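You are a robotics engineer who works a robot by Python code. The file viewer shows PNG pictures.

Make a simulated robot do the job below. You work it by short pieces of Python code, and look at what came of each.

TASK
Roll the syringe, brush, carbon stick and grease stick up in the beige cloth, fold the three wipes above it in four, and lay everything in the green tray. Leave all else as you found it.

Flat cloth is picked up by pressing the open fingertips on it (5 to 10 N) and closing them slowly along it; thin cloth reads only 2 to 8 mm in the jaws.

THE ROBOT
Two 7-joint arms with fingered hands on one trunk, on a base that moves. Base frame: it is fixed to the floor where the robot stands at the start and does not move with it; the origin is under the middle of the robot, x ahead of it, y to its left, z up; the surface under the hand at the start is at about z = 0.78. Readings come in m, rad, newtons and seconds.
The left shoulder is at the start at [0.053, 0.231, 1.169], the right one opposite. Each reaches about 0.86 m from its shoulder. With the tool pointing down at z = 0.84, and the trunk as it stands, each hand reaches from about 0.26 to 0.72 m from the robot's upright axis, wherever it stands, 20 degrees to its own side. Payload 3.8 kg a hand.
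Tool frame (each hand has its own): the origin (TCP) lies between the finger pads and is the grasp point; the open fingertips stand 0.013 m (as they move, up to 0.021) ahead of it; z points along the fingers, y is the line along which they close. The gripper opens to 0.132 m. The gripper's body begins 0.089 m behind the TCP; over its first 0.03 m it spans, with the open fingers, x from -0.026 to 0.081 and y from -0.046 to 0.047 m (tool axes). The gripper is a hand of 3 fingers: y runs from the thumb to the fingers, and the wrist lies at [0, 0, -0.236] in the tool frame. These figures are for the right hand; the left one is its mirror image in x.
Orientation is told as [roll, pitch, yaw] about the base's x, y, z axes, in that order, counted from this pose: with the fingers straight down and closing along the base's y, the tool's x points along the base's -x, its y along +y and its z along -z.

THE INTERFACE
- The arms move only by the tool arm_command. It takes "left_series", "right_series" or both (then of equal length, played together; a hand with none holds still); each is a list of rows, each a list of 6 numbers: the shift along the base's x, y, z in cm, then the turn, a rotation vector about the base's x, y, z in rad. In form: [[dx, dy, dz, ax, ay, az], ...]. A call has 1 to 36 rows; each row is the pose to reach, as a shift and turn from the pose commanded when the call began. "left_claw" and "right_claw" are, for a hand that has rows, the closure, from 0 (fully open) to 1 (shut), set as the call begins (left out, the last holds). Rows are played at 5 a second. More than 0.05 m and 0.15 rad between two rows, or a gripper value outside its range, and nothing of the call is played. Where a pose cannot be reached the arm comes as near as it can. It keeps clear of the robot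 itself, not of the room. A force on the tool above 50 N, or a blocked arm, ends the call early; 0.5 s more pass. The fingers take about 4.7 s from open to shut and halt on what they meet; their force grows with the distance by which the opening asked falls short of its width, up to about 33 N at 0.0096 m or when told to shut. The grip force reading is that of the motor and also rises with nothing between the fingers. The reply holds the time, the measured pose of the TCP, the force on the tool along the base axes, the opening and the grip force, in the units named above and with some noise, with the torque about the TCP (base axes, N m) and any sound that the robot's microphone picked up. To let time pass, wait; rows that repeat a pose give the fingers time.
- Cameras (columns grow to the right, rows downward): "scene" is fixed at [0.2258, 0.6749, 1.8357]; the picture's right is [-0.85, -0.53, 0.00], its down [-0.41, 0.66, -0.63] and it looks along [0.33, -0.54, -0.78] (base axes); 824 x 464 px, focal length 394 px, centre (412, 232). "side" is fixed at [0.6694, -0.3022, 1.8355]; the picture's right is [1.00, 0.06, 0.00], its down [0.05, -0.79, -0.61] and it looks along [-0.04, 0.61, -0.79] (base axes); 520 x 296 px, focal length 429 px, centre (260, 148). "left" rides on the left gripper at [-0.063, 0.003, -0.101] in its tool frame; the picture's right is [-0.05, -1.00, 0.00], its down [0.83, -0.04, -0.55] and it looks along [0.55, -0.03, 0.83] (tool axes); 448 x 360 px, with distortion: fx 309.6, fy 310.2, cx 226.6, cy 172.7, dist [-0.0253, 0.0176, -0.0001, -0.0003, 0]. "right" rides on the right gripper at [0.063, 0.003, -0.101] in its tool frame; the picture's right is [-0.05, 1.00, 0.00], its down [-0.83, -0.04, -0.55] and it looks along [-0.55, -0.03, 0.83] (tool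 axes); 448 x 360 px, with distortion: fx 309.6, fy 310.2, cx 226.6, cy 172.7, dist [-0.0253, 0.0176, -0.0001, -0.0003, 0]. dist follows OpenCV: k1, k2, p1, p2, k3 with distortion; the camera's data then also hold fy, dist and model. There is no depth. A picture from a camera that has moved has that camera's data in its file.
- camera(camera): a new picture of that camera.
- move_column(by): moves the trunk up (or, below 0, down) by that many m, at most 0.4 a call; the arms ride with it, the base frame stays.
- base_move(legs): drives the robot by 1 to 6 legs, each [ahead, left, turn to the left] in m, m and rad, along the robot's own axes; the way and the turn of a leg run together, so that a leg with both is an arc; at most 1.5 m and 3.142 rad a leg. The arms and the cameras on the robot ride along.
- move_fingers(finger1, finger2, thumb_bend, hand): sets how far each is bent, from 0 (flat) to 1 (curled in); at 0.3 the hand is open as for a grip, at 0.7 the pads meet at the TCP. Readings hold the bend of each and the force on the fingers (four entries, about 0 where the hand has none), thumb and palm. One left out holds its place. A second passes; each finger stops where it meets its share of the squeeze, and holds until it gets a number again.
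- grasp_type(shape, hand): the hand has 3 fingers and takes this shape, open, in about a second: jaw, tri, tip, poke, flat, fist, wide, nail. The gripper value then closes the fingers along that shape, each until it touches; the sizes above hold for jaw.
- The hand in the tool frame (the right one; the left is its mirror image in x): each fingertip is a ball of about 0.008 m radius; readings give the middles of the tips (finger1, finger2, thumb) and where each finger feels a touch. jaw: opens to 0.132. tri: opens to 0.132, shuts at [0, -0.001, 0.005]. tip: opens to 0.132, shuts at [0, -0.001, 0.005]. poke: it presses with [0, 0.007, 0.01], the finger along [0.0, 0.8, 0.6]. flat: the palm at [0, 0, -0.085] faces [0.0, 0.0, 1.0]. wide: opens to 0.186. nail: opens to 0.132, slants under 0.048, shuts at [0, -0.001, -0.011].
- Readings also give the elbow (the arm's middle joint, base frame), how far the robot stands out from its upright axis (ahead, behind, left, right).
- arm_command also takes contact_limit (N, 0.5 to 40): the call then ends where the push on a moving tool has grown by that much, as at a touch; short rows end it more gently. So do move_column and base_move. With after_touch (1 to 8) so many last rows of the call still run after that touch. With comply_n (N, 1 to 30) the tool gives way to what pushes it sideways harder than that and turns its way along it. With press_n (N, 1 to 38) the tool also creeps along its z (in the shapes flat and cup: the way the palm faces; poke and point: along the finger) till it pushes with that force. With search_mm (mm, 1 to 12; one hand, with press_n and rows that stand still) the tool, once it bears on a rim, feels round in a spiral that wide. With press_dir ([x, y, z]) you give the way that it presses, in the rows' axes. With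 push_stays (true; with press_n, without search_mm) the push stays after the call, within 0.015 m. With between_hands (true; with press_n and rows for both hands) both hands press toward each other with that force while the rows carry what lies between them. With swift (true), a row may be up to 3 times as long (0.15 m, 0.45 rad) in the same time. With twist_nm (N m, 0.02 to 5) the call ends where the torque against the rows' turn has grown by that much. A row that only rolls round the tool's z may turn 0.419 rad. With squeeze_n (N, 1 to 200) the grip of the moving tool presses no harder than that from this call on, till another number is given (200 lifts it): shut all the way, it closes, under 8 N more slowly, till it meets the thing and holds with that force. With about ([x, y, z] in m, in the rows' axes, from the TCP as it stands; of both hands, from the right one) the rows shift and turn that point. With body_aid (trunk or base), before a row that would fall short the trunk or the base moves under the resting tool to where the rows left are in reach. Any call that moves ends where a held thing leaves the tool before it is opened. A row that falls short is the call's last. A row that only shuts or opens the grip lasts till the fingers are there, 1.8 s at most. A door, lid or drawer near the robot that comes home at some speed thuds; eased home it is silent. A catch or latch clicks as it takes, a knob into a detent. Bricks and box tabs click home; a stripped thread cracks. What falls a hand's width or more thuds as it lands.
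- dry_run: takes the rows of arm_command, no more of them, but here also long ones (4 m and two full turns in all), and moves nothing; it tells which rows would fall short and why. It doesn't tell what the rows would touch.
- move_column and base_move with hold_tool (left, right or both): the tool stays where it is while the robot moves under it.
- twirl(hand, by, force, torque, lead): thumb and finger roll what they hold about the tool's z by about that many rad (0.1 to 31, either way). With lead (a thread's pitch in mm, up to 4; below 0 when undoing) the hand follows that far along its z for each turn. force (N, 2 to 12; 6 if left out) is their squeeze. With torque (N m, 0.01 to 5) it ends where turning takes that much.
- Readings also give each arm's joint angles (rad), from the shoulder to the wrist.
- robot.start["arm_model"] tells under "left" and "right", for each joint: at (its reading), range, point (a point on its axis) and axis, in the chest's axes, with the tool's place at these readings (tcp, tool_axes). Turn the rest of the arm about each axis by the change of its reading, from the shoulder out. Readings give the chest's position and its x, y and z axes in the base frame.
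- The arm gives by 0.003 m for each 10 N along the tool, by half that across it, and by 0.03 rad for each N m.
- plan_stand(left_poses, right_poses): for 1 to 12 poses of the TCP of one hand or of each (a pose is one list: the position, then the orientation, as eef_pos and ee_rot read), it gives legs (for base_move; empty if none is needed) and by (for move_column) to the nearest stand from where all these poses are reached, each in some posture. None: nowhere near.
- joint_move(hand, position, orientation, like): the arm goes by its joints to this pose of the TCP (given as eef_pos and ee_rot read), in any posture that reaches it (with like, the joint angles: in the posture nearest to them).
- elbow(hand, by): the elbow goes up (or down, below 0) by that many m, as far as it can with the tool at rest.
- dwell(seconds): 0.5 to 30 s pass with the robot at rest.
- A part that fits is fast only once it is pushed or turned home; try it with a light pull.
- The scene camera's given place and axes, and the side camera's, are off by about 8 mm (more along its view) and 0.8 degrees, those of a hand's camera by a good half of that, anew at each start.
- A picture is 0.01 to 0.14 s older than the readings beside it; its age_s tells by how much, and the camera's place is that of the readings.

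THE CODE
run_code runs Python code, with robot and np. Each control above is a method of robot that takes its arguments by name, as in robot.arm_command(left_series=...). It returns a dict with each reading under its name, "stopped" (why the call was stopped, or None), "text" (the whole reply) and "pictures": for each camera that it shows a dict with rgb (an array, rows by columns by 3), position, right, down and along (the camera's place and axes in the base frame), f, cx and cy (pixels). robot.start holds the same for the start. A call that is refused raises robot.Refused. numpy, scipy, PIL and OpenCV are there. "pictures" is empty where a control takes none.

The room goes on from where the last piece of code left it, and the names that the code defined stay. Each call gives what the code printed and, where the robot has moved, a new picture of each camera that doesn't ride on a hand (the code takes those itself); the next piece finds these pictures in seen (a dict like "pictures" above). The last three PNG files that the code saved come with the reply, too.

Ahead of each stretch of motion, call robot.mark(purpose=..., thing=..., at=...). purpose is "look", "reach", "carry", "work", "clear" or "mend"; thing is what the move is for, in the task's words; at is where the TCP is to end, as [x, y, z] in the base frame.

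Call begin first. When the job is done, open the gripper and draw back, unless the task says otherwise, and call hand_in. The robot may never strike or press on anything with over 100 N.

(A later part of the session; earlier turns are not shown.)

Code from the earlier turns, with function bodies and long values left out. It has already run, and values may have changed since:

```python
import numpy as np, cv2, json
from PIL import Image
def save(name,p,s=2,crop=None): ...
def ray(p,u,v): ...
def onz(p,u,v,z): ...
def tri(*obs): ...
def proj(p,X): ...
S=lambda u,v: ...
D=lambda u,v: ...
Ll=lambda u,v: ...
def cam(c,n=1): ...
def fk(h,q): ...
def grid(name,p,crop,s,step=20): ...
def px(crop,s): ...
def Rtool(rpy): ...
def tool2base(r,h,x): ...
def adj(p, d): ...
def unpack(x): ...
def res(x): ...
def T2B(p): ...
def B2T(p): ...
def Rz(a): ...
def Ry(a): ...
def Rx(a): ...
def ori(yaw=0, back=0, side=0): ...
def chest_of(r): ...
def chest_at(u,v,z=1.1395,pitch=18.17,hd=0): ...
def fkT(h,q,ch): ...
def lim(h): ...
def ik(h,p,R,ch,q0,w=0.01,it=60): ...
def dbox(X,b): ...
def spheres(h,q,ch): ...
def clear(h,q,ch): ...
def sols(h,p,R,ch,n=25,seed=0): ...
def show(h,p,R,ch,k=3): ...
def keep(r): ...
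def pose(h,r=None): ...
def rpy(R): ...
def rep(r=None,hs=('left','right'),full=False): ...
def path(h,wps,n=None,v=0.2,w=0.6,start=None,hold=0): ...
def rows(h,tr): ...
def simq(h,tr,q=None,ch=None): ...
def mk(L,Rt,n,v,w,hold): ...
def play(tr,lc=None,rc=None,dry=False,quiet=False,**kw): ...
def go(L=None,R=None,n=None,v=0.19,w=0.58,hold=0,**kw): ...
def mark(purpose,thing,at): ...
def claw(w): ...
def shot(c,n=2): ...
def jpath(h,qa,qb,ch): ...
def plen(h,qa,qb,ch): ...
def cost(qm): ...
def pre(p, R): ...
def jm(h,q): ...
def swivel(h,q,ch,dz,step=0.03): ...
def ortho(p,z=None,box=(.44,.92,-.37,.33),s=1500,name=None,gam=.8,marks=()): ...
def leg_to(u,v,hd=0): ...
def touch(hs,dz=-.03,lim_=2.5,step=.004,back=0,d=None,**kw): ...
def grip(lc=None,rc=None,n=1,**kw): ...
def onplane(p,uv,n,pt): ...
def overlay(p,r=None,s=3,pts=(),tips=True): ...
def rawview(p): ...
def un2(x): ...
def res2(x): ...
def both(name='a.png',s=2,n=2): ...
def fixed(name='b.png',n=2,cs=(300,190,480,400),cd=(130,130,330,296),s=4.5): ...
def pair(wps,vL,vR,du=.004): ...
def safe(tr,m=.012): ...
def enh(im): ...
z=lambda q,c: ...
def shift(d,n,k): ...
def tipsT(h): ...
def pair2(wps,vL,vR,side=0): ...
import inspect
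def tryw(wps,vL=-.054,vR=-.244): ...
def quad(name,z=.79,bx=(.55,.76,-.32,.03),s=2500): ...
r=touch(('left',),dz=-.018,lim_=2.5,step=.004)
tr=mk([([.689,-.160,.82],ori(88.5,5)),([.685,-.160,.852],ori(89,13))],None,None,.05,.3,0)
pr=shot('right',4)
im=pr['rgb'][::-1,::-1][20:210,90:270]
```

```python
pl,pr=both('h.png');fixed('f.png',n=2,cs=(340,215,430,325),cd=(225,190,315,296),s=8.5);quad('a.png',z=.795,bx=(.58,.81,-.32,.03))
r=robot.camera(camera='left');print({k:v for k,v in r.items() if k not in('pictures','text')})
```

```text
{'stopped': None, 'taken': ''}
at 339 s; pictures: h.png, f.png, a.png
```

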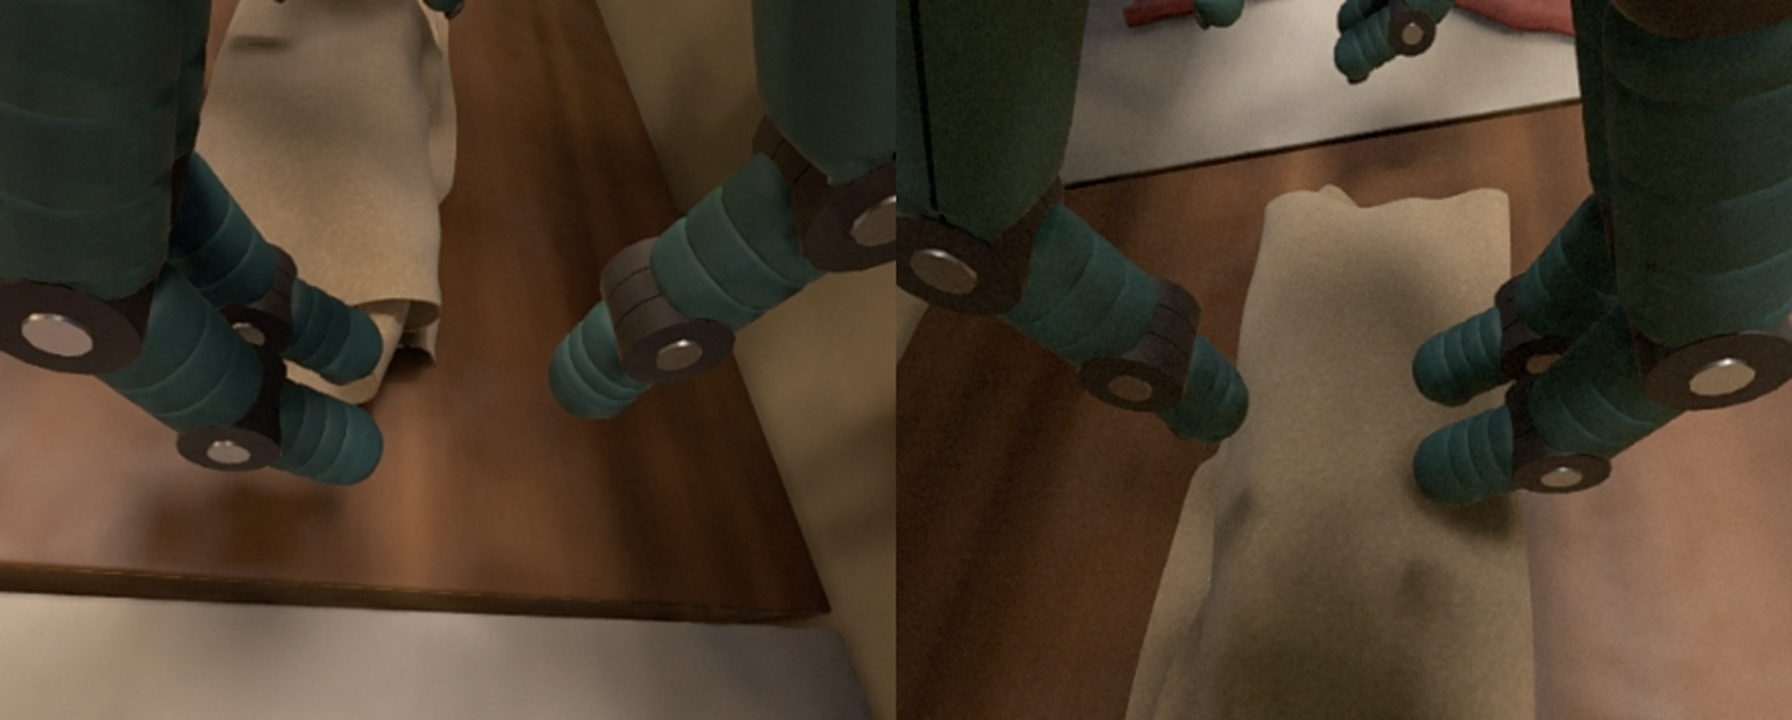

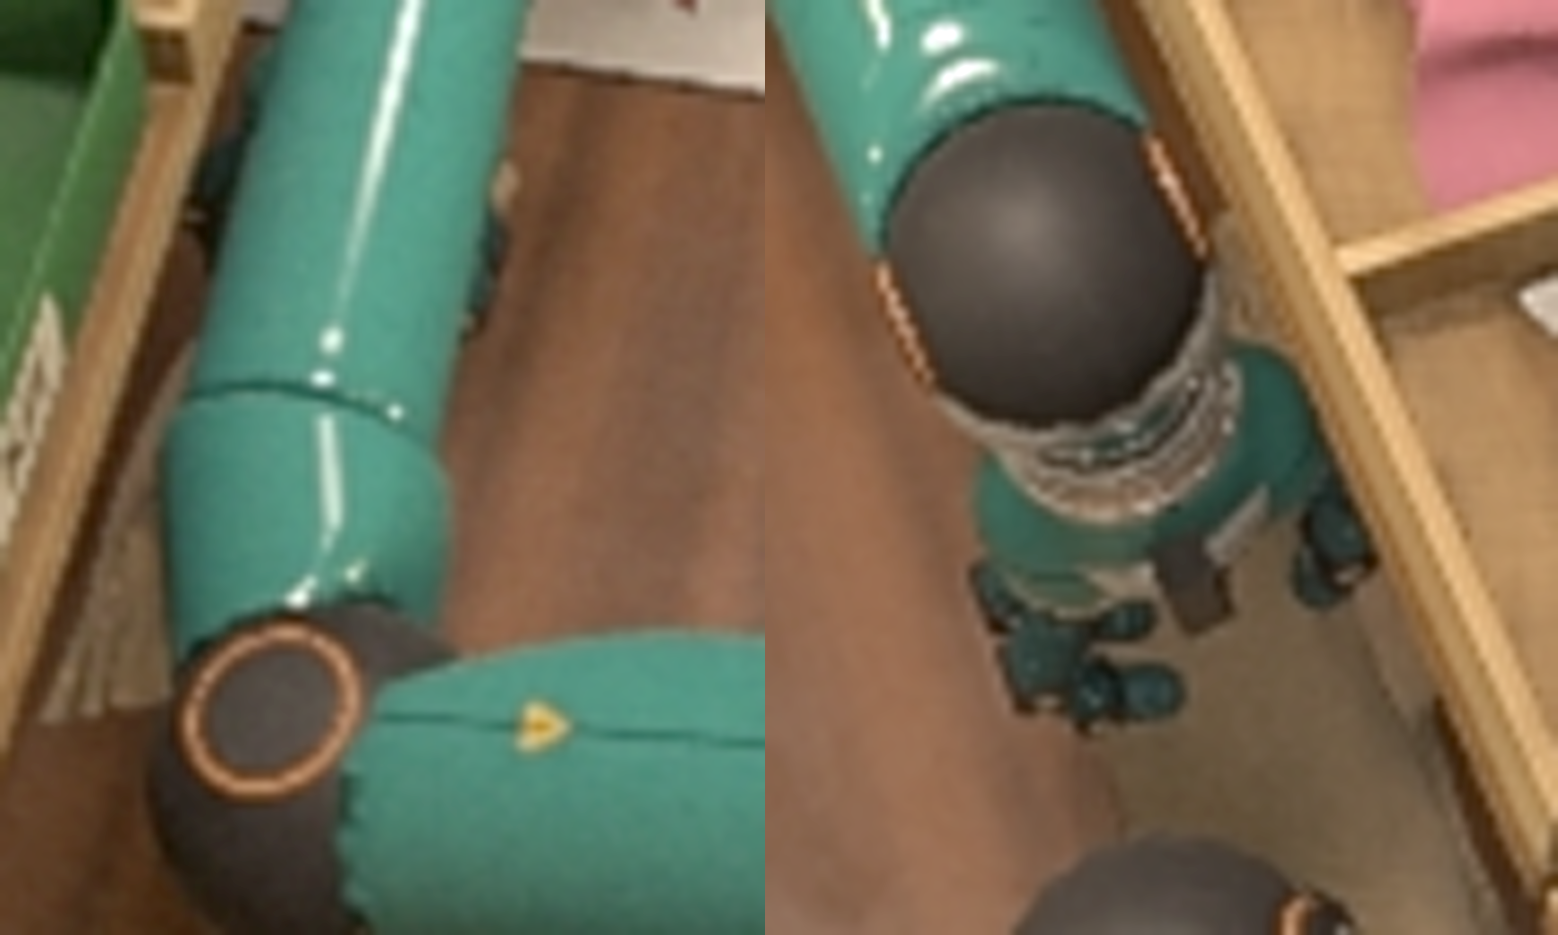

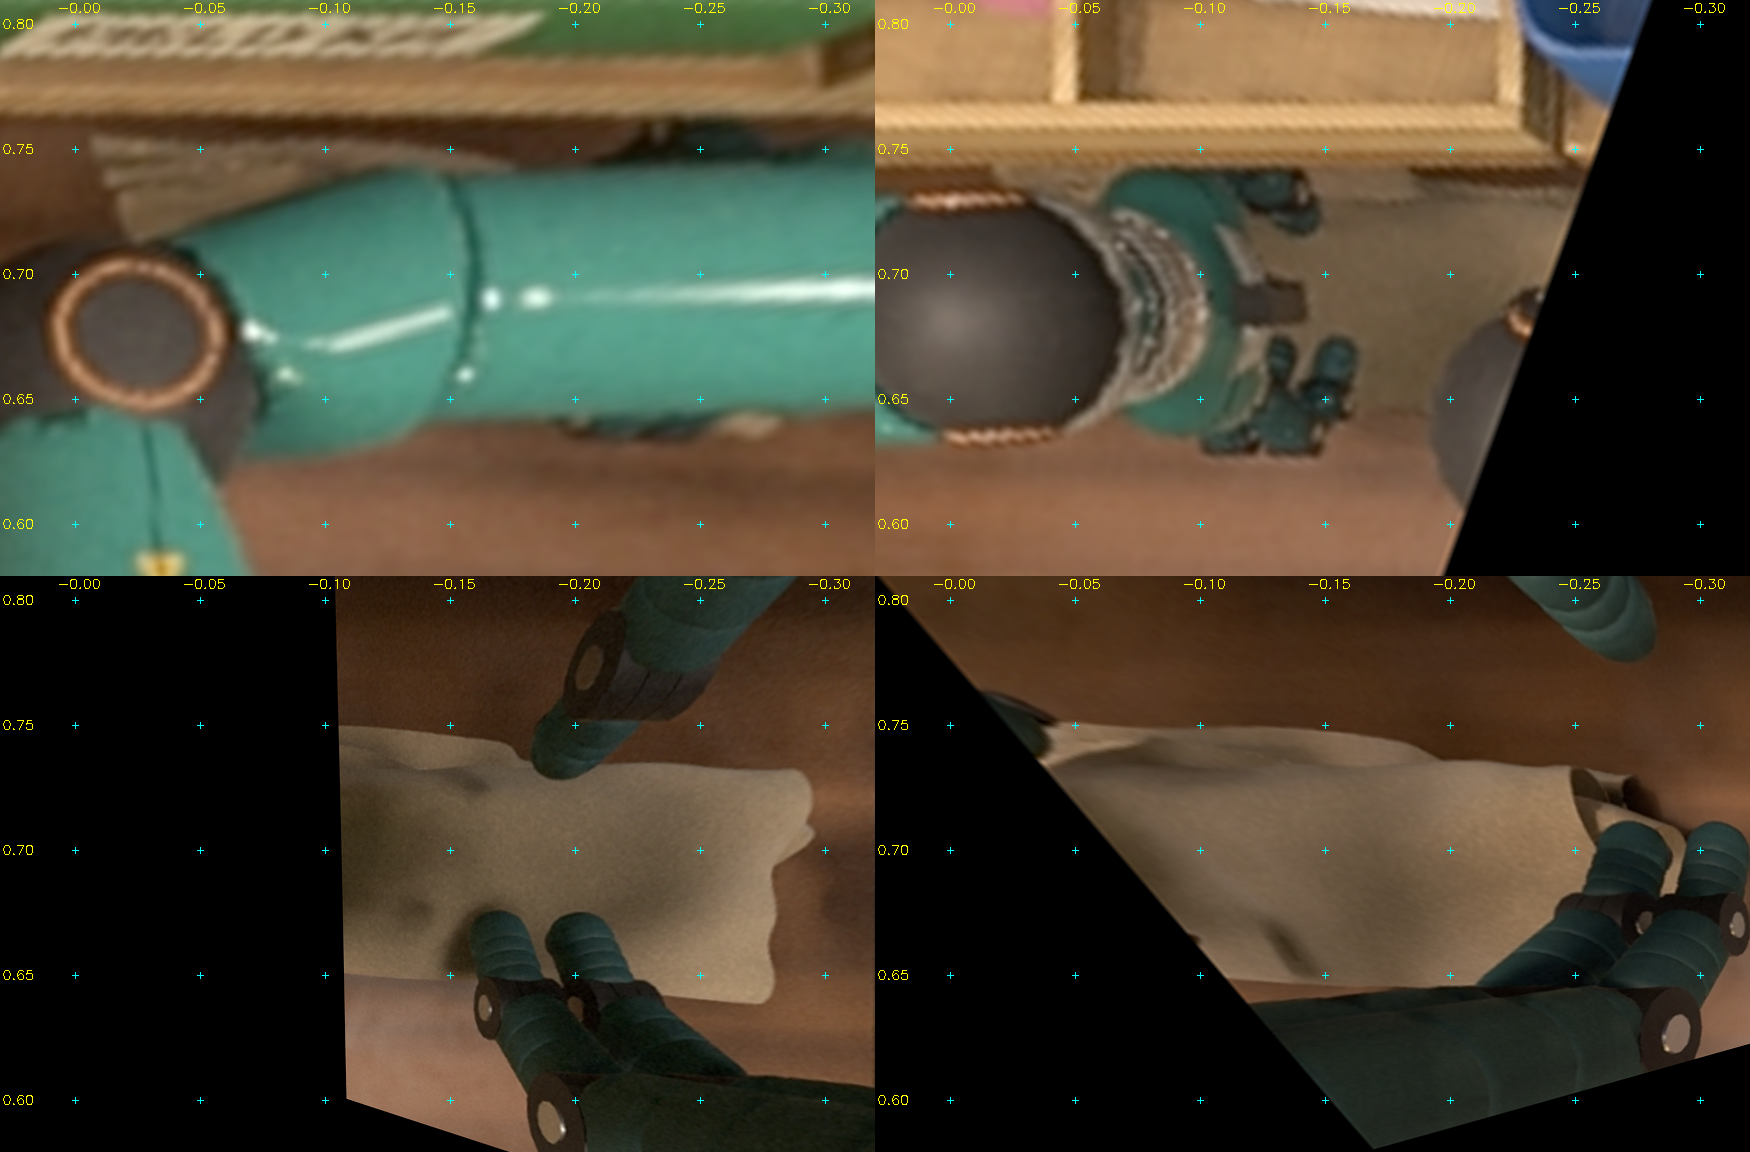

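```python
mark('mend','beige cloth roll',[.66,-.01,.868])
tr=mk([([.672,-.15,.864],ori(90,17)),([.665,-.08,.870],ori(90,18)),([.665,-.005,.870],ori(90,18))],None,None,.09,.4,0)
if safe(tr):
    play(tr,lc=claw(.085),squeeze_n=20)
    pl,pr=both('h.png',n=3);fixed('f.png',n=3,cs=(340,215,430,325),cd=(225,190,315,296),s=8.5);quad('a.png',z=.80,bx=(.58,.81,-.32,.03))
```

```text
sim left 12 (array([ 1.45,  0.86, -1.14,  2.17,  1.06, -1.64, -1.59]), array([0.56, 0.29, 1.08]), (0.026, 'shelf'), np.float64(0.0002))
t 342.3 stopped None 
  left [ 0.6658 -0.0054  0.87  ] z [ 0.31 -0.   -0.95] y [-0.95  0.   -0.31] F [0.  0.  0.1] w 0.0835 gf 0.1 ff [0.0, 0.0, 0.0, 0.0, 0.0, 0.0] 
     q [ 1.46  0.86 -1.14  2.17  1.06 -1.64 -1.59] elb [0.57 0.29 1.08] (0.033, 'shelf')
  >> left joints allow a turn about the tool's z of: [1.571, -4.887]
at 342 s; pictures: scene, side, h.png, f.png, a.png
```

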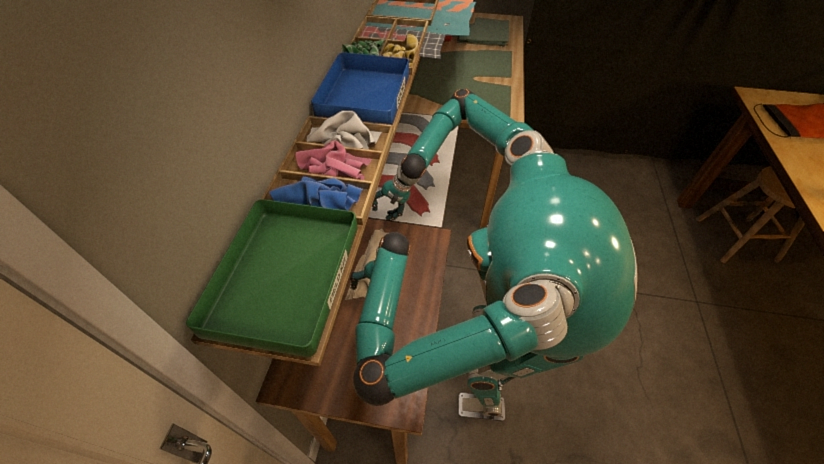

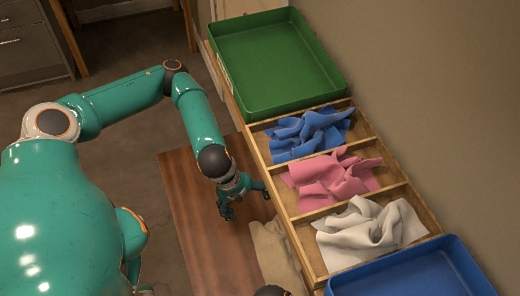

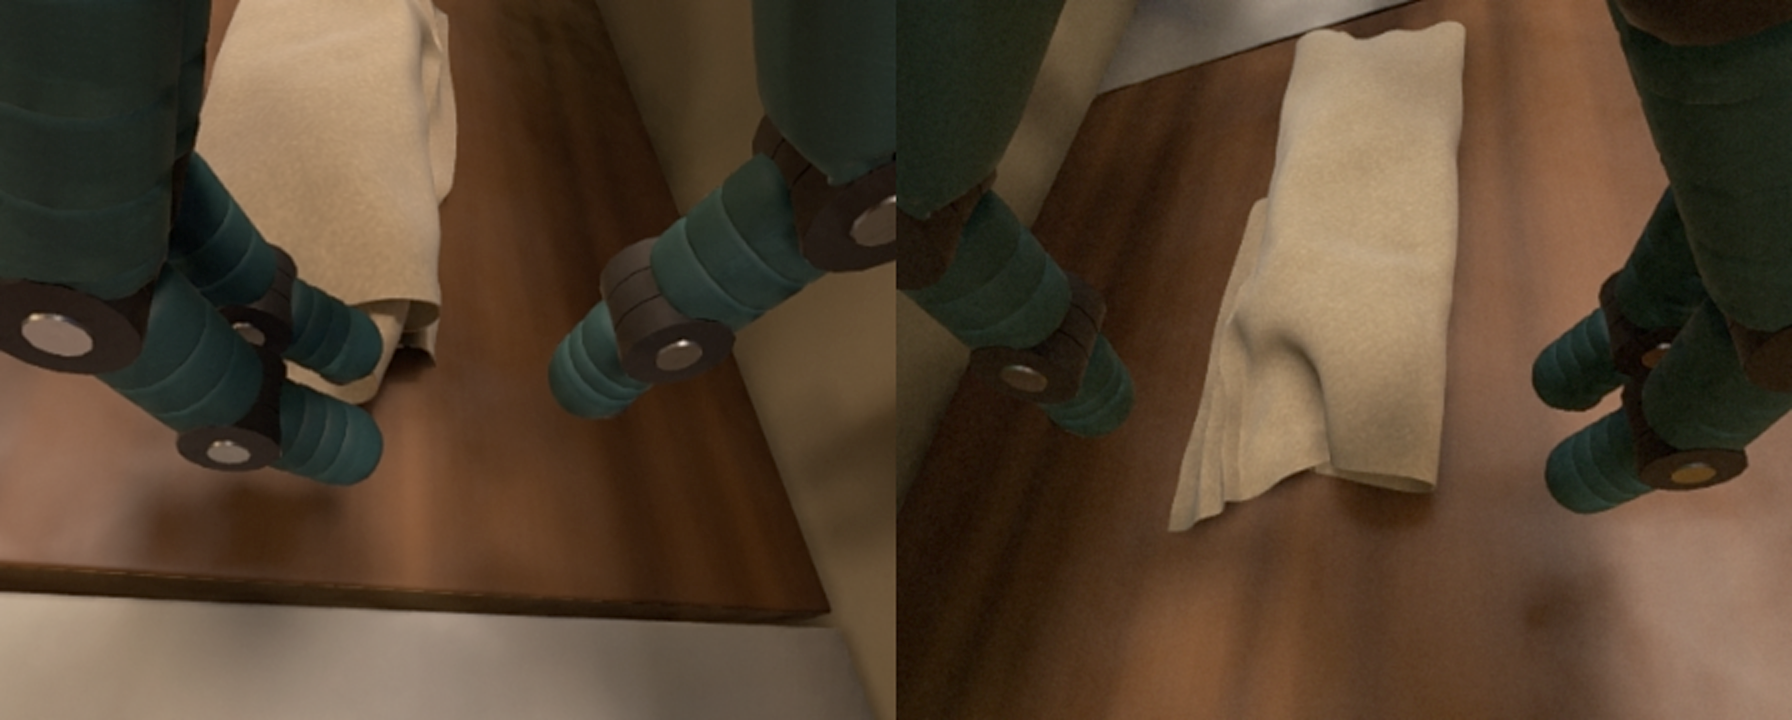

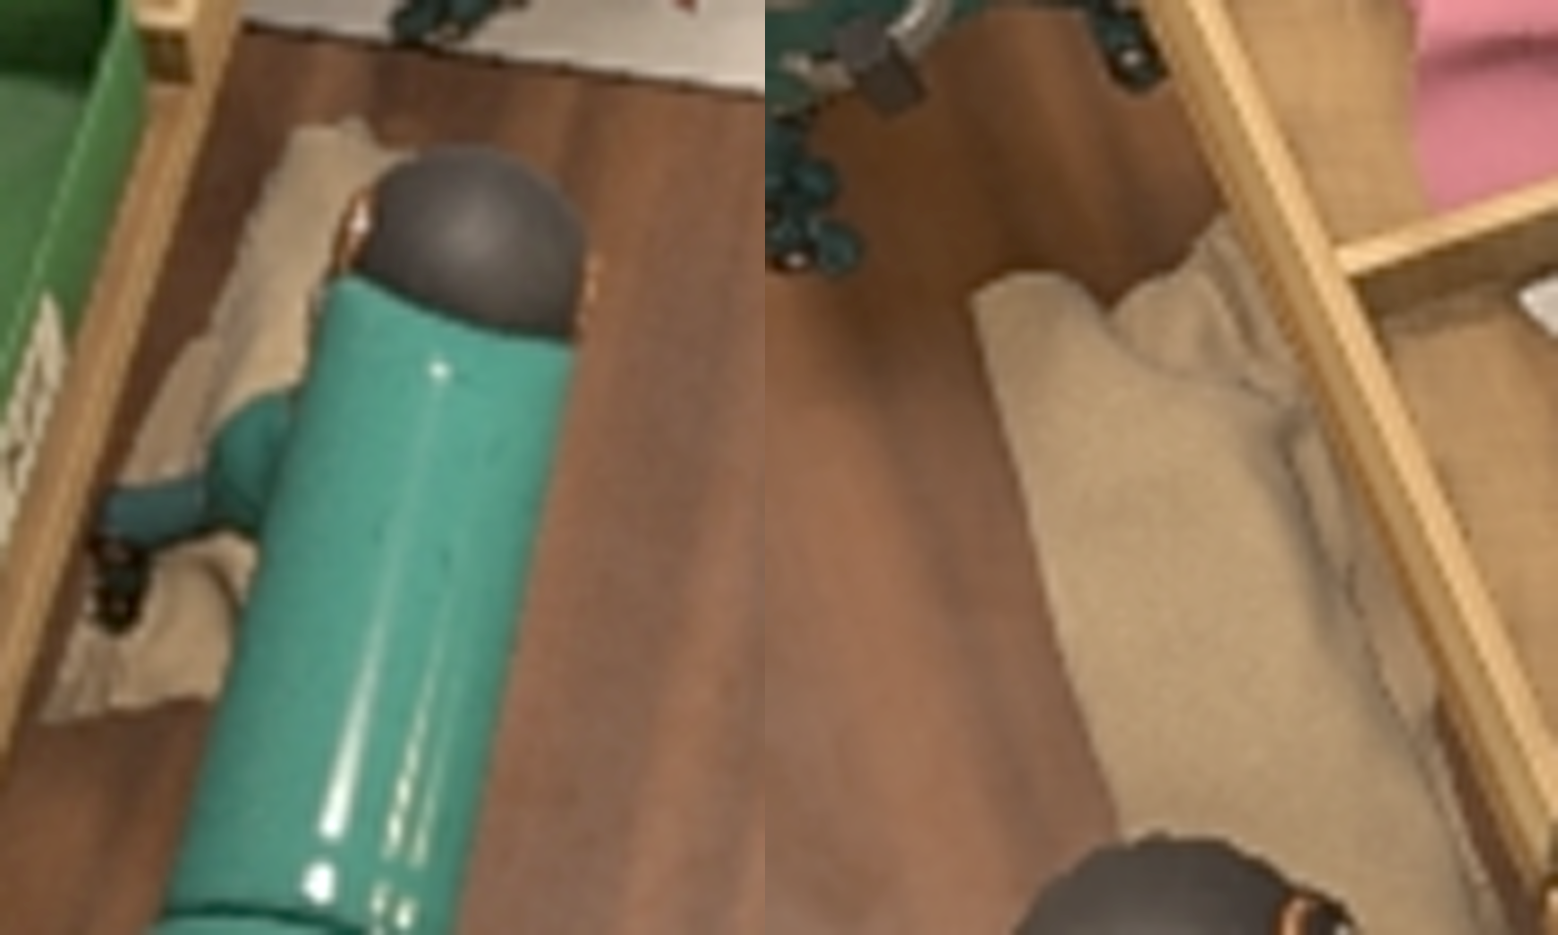

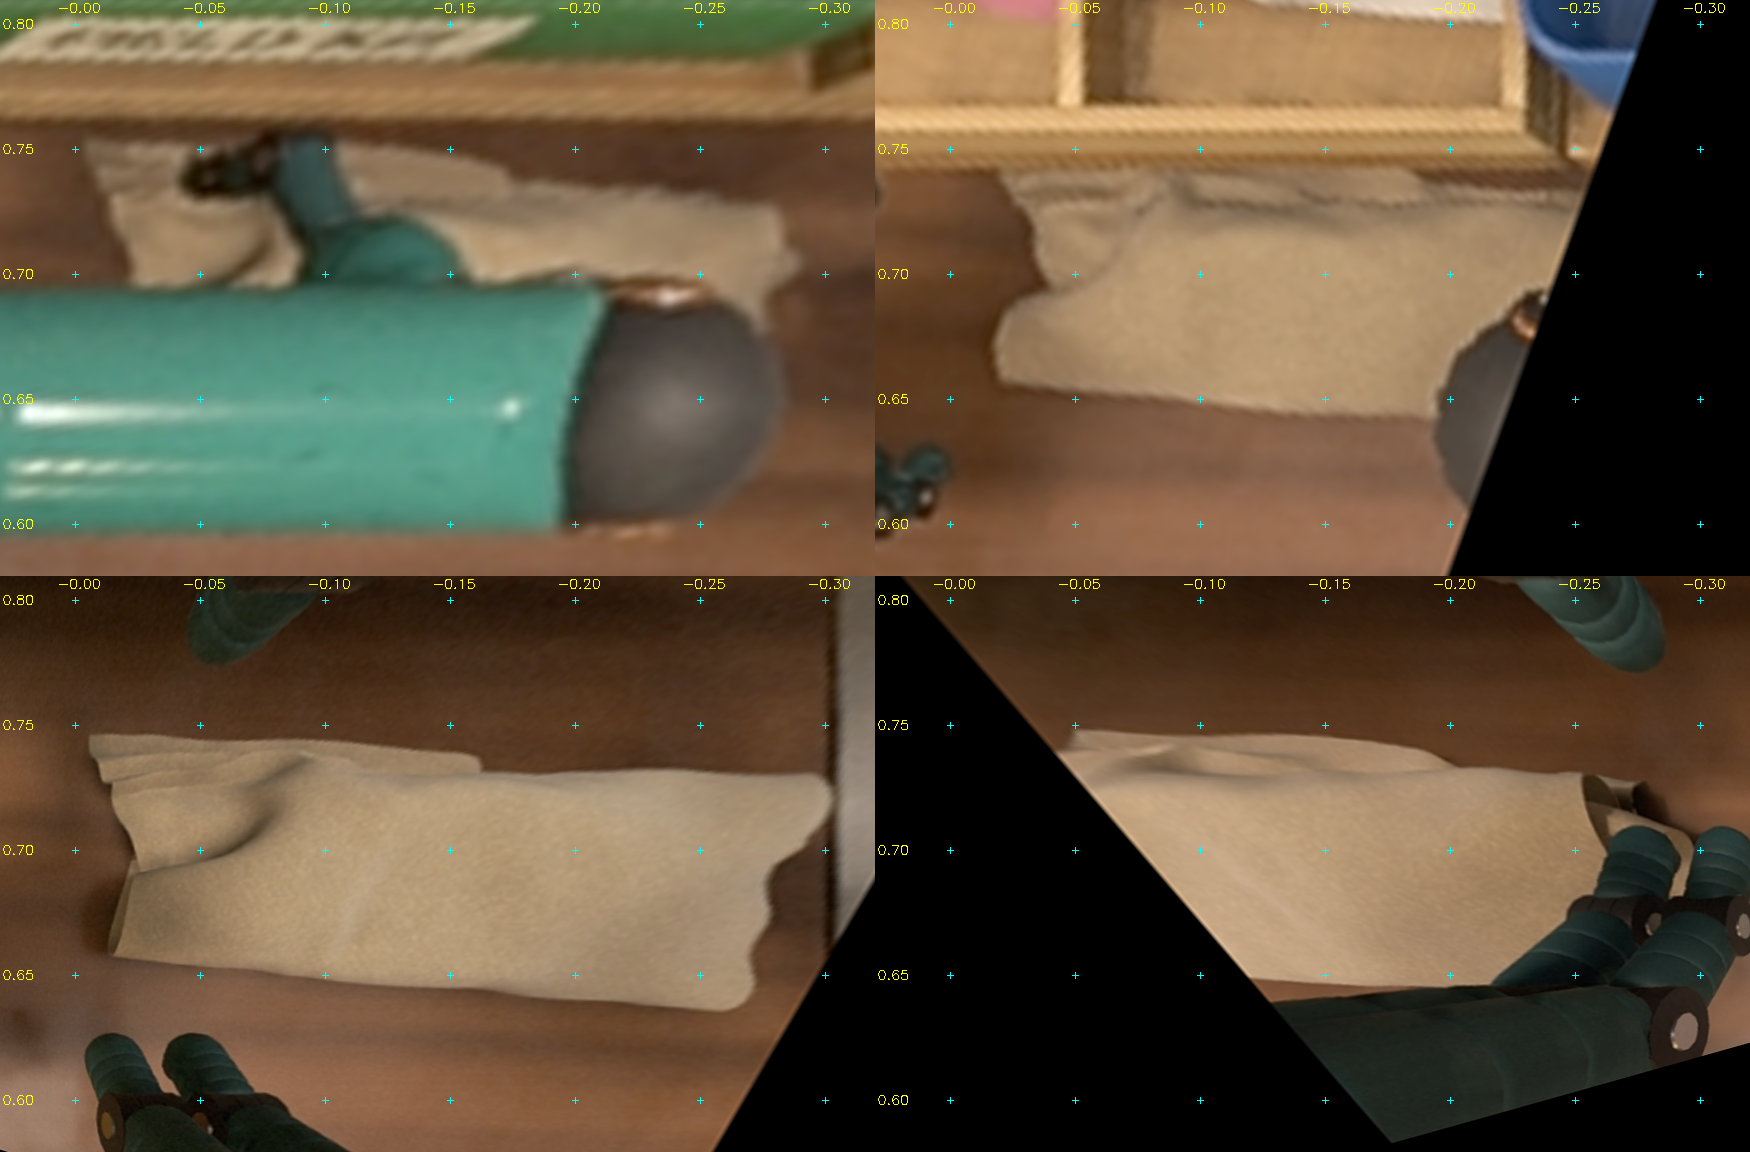

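```python
mark('mend','beige cloth roll',[.656,-.145,.797])
L=[([.663,-.03,.855],ori(90,12)),([.6625,-.047,.83],ori(90,2)),([.6625,-.047,.806],ori(90,-1.5))]
Rr=[([.68,-.315,.862],ori(90,20)),([.655,-.30,.856],ori(90,11)),([.650,-.262,.842],ori(90,5)),([.650,-.243,.826],ori(90,0)),([.650,-.243,.806],ori(90,-1.5))]
tr=mk(L,Rr,20,.10,.4,0)
if safe(tr):
    play(tr,lc=0.,rc=0.)
    pl,pr=both('h.png');print(tipsT('left'),tipsT('right'))
```

```text
sim left 20 (array([ 1.43,  0.66, -1.16,  1.77,  1.28, -1.6 , -1.78]), array([0.58, 0.24, 1.04]), (0.018, 'shelf'), np.float64(0.0001))
  sim right 20 (array([ 1.35,  0.98, -1.16,  1.98,  1.33, -1.52, -1.86]), array([ 0.54, -0.52,  1.07]), (0.02, 'shelf'), np.float64(0.0002))
t 346.7 stopped None 
  left [ 0.6623 -0.047   0.805 ] z [-0.03 -0.   -1.  ] y [-1.   -0.    0.03] F [ 0.1 -0.  -0.4] w 0.1317 gf 0.0 ff [0.0, 0.0, 0.1, 0.0, 0.1, 0.0] 
     q [ 1.43  0.66 -1.16  1.77  1.29 -1.6  -1.78] elb [0.58 0.24 1.04] (0.045, 'shelf')
  right [ 0.6497 -0.2431  0.8061] z [-0.02  0.   -1.  ] y [-1.    0.    0.02] F [ 0.2 -0.4  0.3] w 0.1305 gf 0.1 ff [0.0, 0.0, 0.0, 0.1, 0.0, 0.1] 
     q [ 1.36  0.99 -1.17  1.98  1.34 -1.5  -1.85] elb [ 0.54 -0.52  1.07] (0.042, 'shelf')
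  >> left joints allow a turn about the tool's z of: [1.222, -4.887] | right joints allow a turn about the tool's z of: [5.061, -1.047]
[array([ 0.5876, -0.0345,  0.8021]), array([ 0.5881, -0.0593,  0.8017]), array([ 0.7383, -0.0467,  0.7986])] [array([ 0.5752, -0.2549,  0.8023]), array([ 0.5759, -0.2317,  0.803 ]), array([ 0.7247, -0.2436,  0.8012])]
at 347 s; pictures: scene, side, h.png
```

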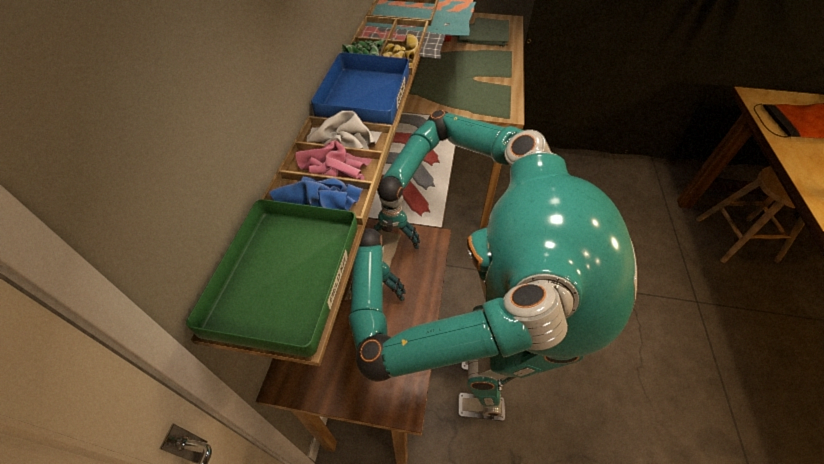

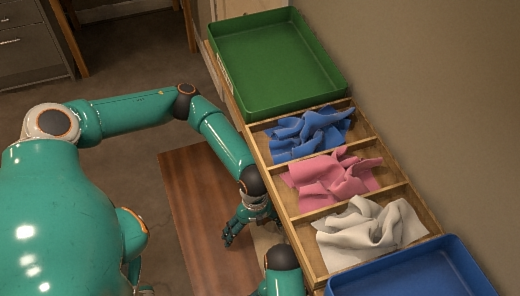

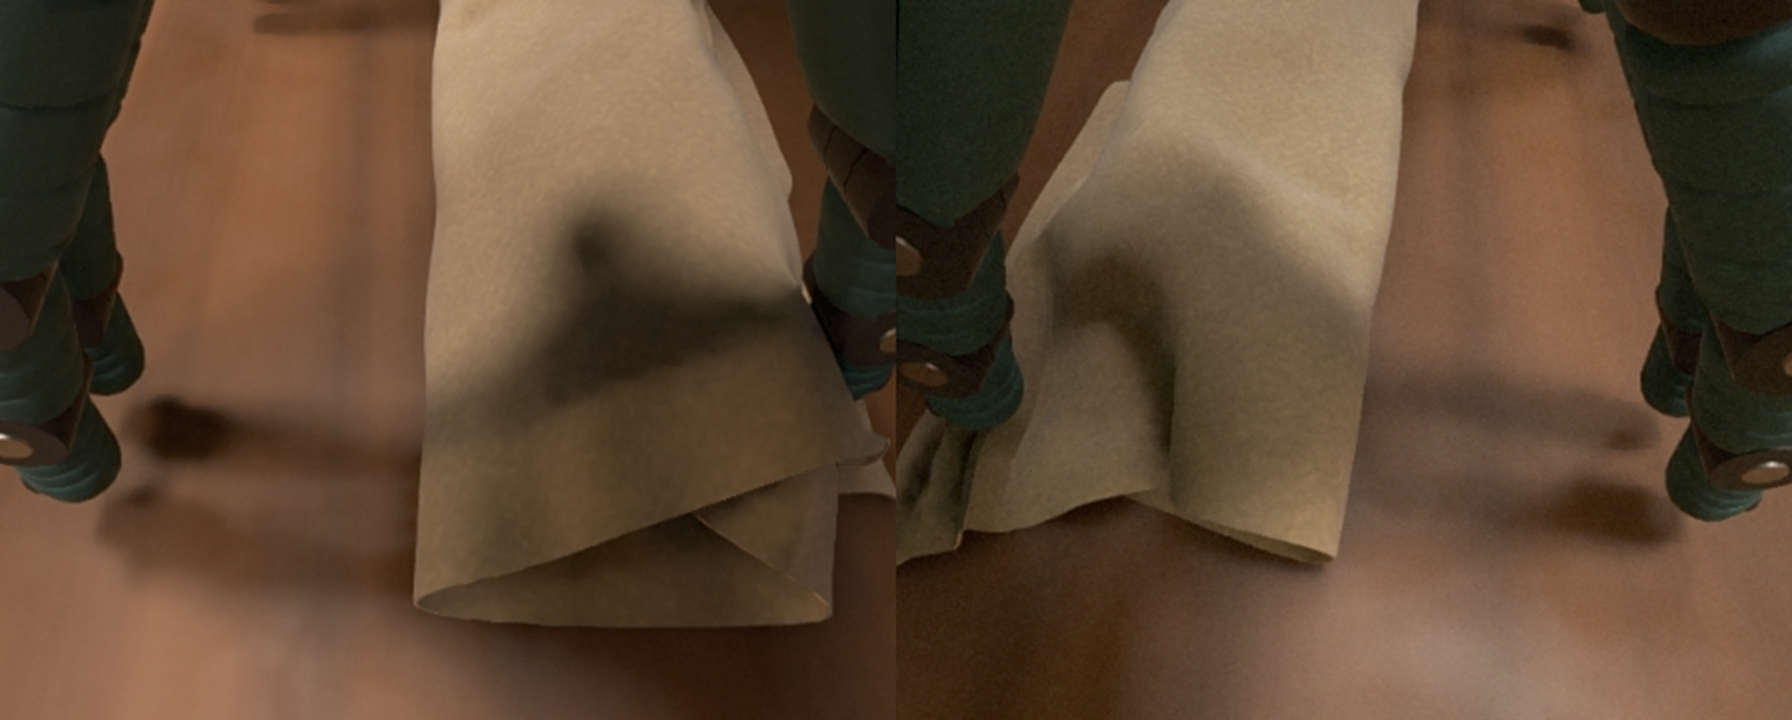

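```python
go(L=[([.6625,-.047,.7958],ori(90,-1.5))],R=[([.650,-.243,.7950],ori(90,-1.5))],v=.025)
go(L=[([.683,-.051,.7958],ori(90,-1.5))],R=[([.672,-.248,.7950],ori(90,-1.5))],v=.03)
pl,pr=both('h.png')
```

```text
t 348.0 stopped None 
  left [ 0.6621 -0.0471  0.7967] z [-0.02  0.   -1.  ] y [-1.    0.    0.02] F [-0.1 -0.3  0.2] w 0.1317 gf 0.0 ff [0.0, 0.1, 0.0, 0.1, 0.0, 0.0] 
     q [ 1.42  0.65 -1.17  1.77  1.26 -1.59 -1.78] elb [0.58 0.24 1.04] (0.053, 'shelf')
  right [ 0.6505 -0.243   0.7962] z [-0.02  0.   -1.  ] y [-1.    0.    0.02] F [-0.9 -0.7  4.8] w 0.1305 gf 0.0 ff [0.0, 0.0, 0.0, 0.0, 0.2, 0.0] 
     q [ 1.35  0.98 -1.18  1.97  1.32 -1.49 -1.86] elb [ 0.54 -0.52  1.07] (0.05, 'shelf')
  >> left joints allow a turn about the tool's z of: [1.222, -4.887] | right joints allow a turn about the tool's z of: [5.061, -1.047]
t 349.5 stopped None 
  left [ 0.6827 -0.0509  0.7968] z [-0.02 -0.   -1.  ] y [-1.   -0.    0.02] F [-0.6 -0.1  2.1] w 0.1319 gf 0.1 ff [0.1, 0.0, 0.0, 0.0, 0.0, 0.1] 
     q [ 1.44  0.63 -1.16  1.67  1.27 -1.58 -1.84] elb [0.58 0.23 1.04] (0.048, 'shelf')
  right [ 0.6719 -0.2472  0.7968] z [-0.02  0.01 -1.  ] y [-1.   -0.    0.02] F [-2.   0.1  7.3] w 0.1311 gf 0.0 ff [0.0, 0.0, 0.1, 0.1, 0.2, 0.0] 
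     q [ 1.36  0.97 -1.17  1.89  1.33 -1.48 -1.93] elb [ 0.55 -0.52  1.07] (0.044, 'shelf')
  >> left joints allow a turn about the tool's z of: [1.222, -5.061] | right joints allow a turn about the tool's z of: [5.061, -1.047]
at 350 s; pictures: scene, side, h.png
```

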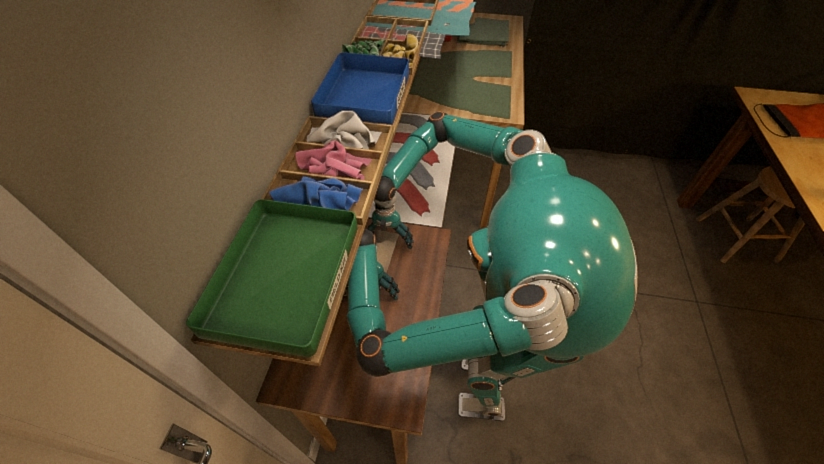

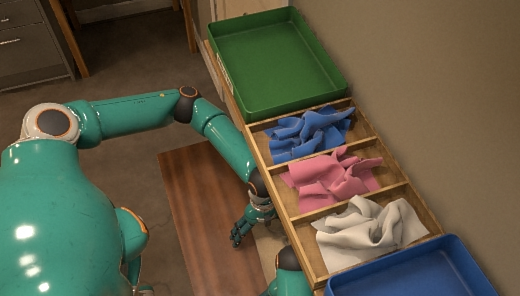

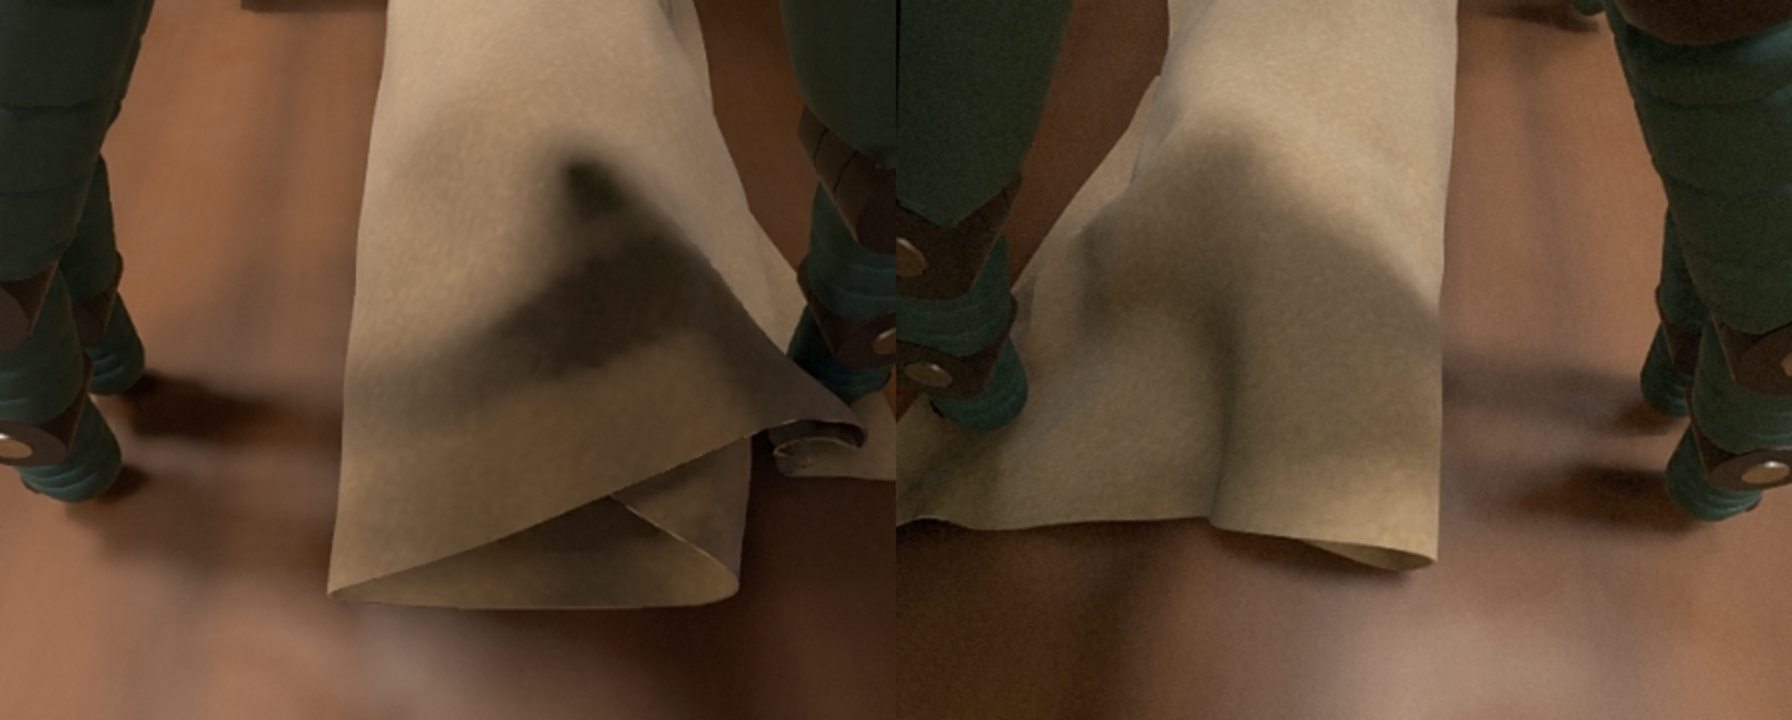

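```python
go(L=[([.708,-.053,.7958],ori(90,-1.5))],R=[([.708,-.256,.7957],ori(90,-1.5))],v=.03)
pl,pr=both('h.png');fixed('f.png',n=2,cs=(340,215,430,325),cd=(225,190,315,296),s=8.5);quad('a.png',z=.79,bx=(.58,.81,-.32,.03))
```

```text
t 351.7 stopped None 
  left [ 0.7085 -0.0529  0.7964] z [-0.02  0.   -1.  ] y [-1.    0.    0.02] F [-0.3  0.4  4.1] w 0.1319 gf 0.1 ff [0.1, 0.1, 0.0, 0.1, 0.0, 0.1] 
     q [ 1.46  0.6  -1.16  1.56  1.28 -1.57 -1.92] elb [0.59 0.22 1.05] (0.044, 'shelf')
  right [ 0.7079 -0.2562  0.7962] z [-0.02 -0.   -1.  ] y [-1.   -0.    0.02] F [-1.8  0.1  6.7] w 0.1308 gf 0.1 ff [0.0, 0.0, 0.0, 0.0, 0.3, 0.1] 
     q [ 1.38  0.94 -1.17  1.75  1.35 -1.48 -2.04] elb [ 0.55 -0.51  1.07] (0.036, 'shelf')
  >> left joints allow a turn about the tool's z of: [1.047, -5.236] | right joints allow a turn about the tool's z of: [5.236, -0.873]
at 358 s; pictures: scene, side, h.png, f.png, a.png
```

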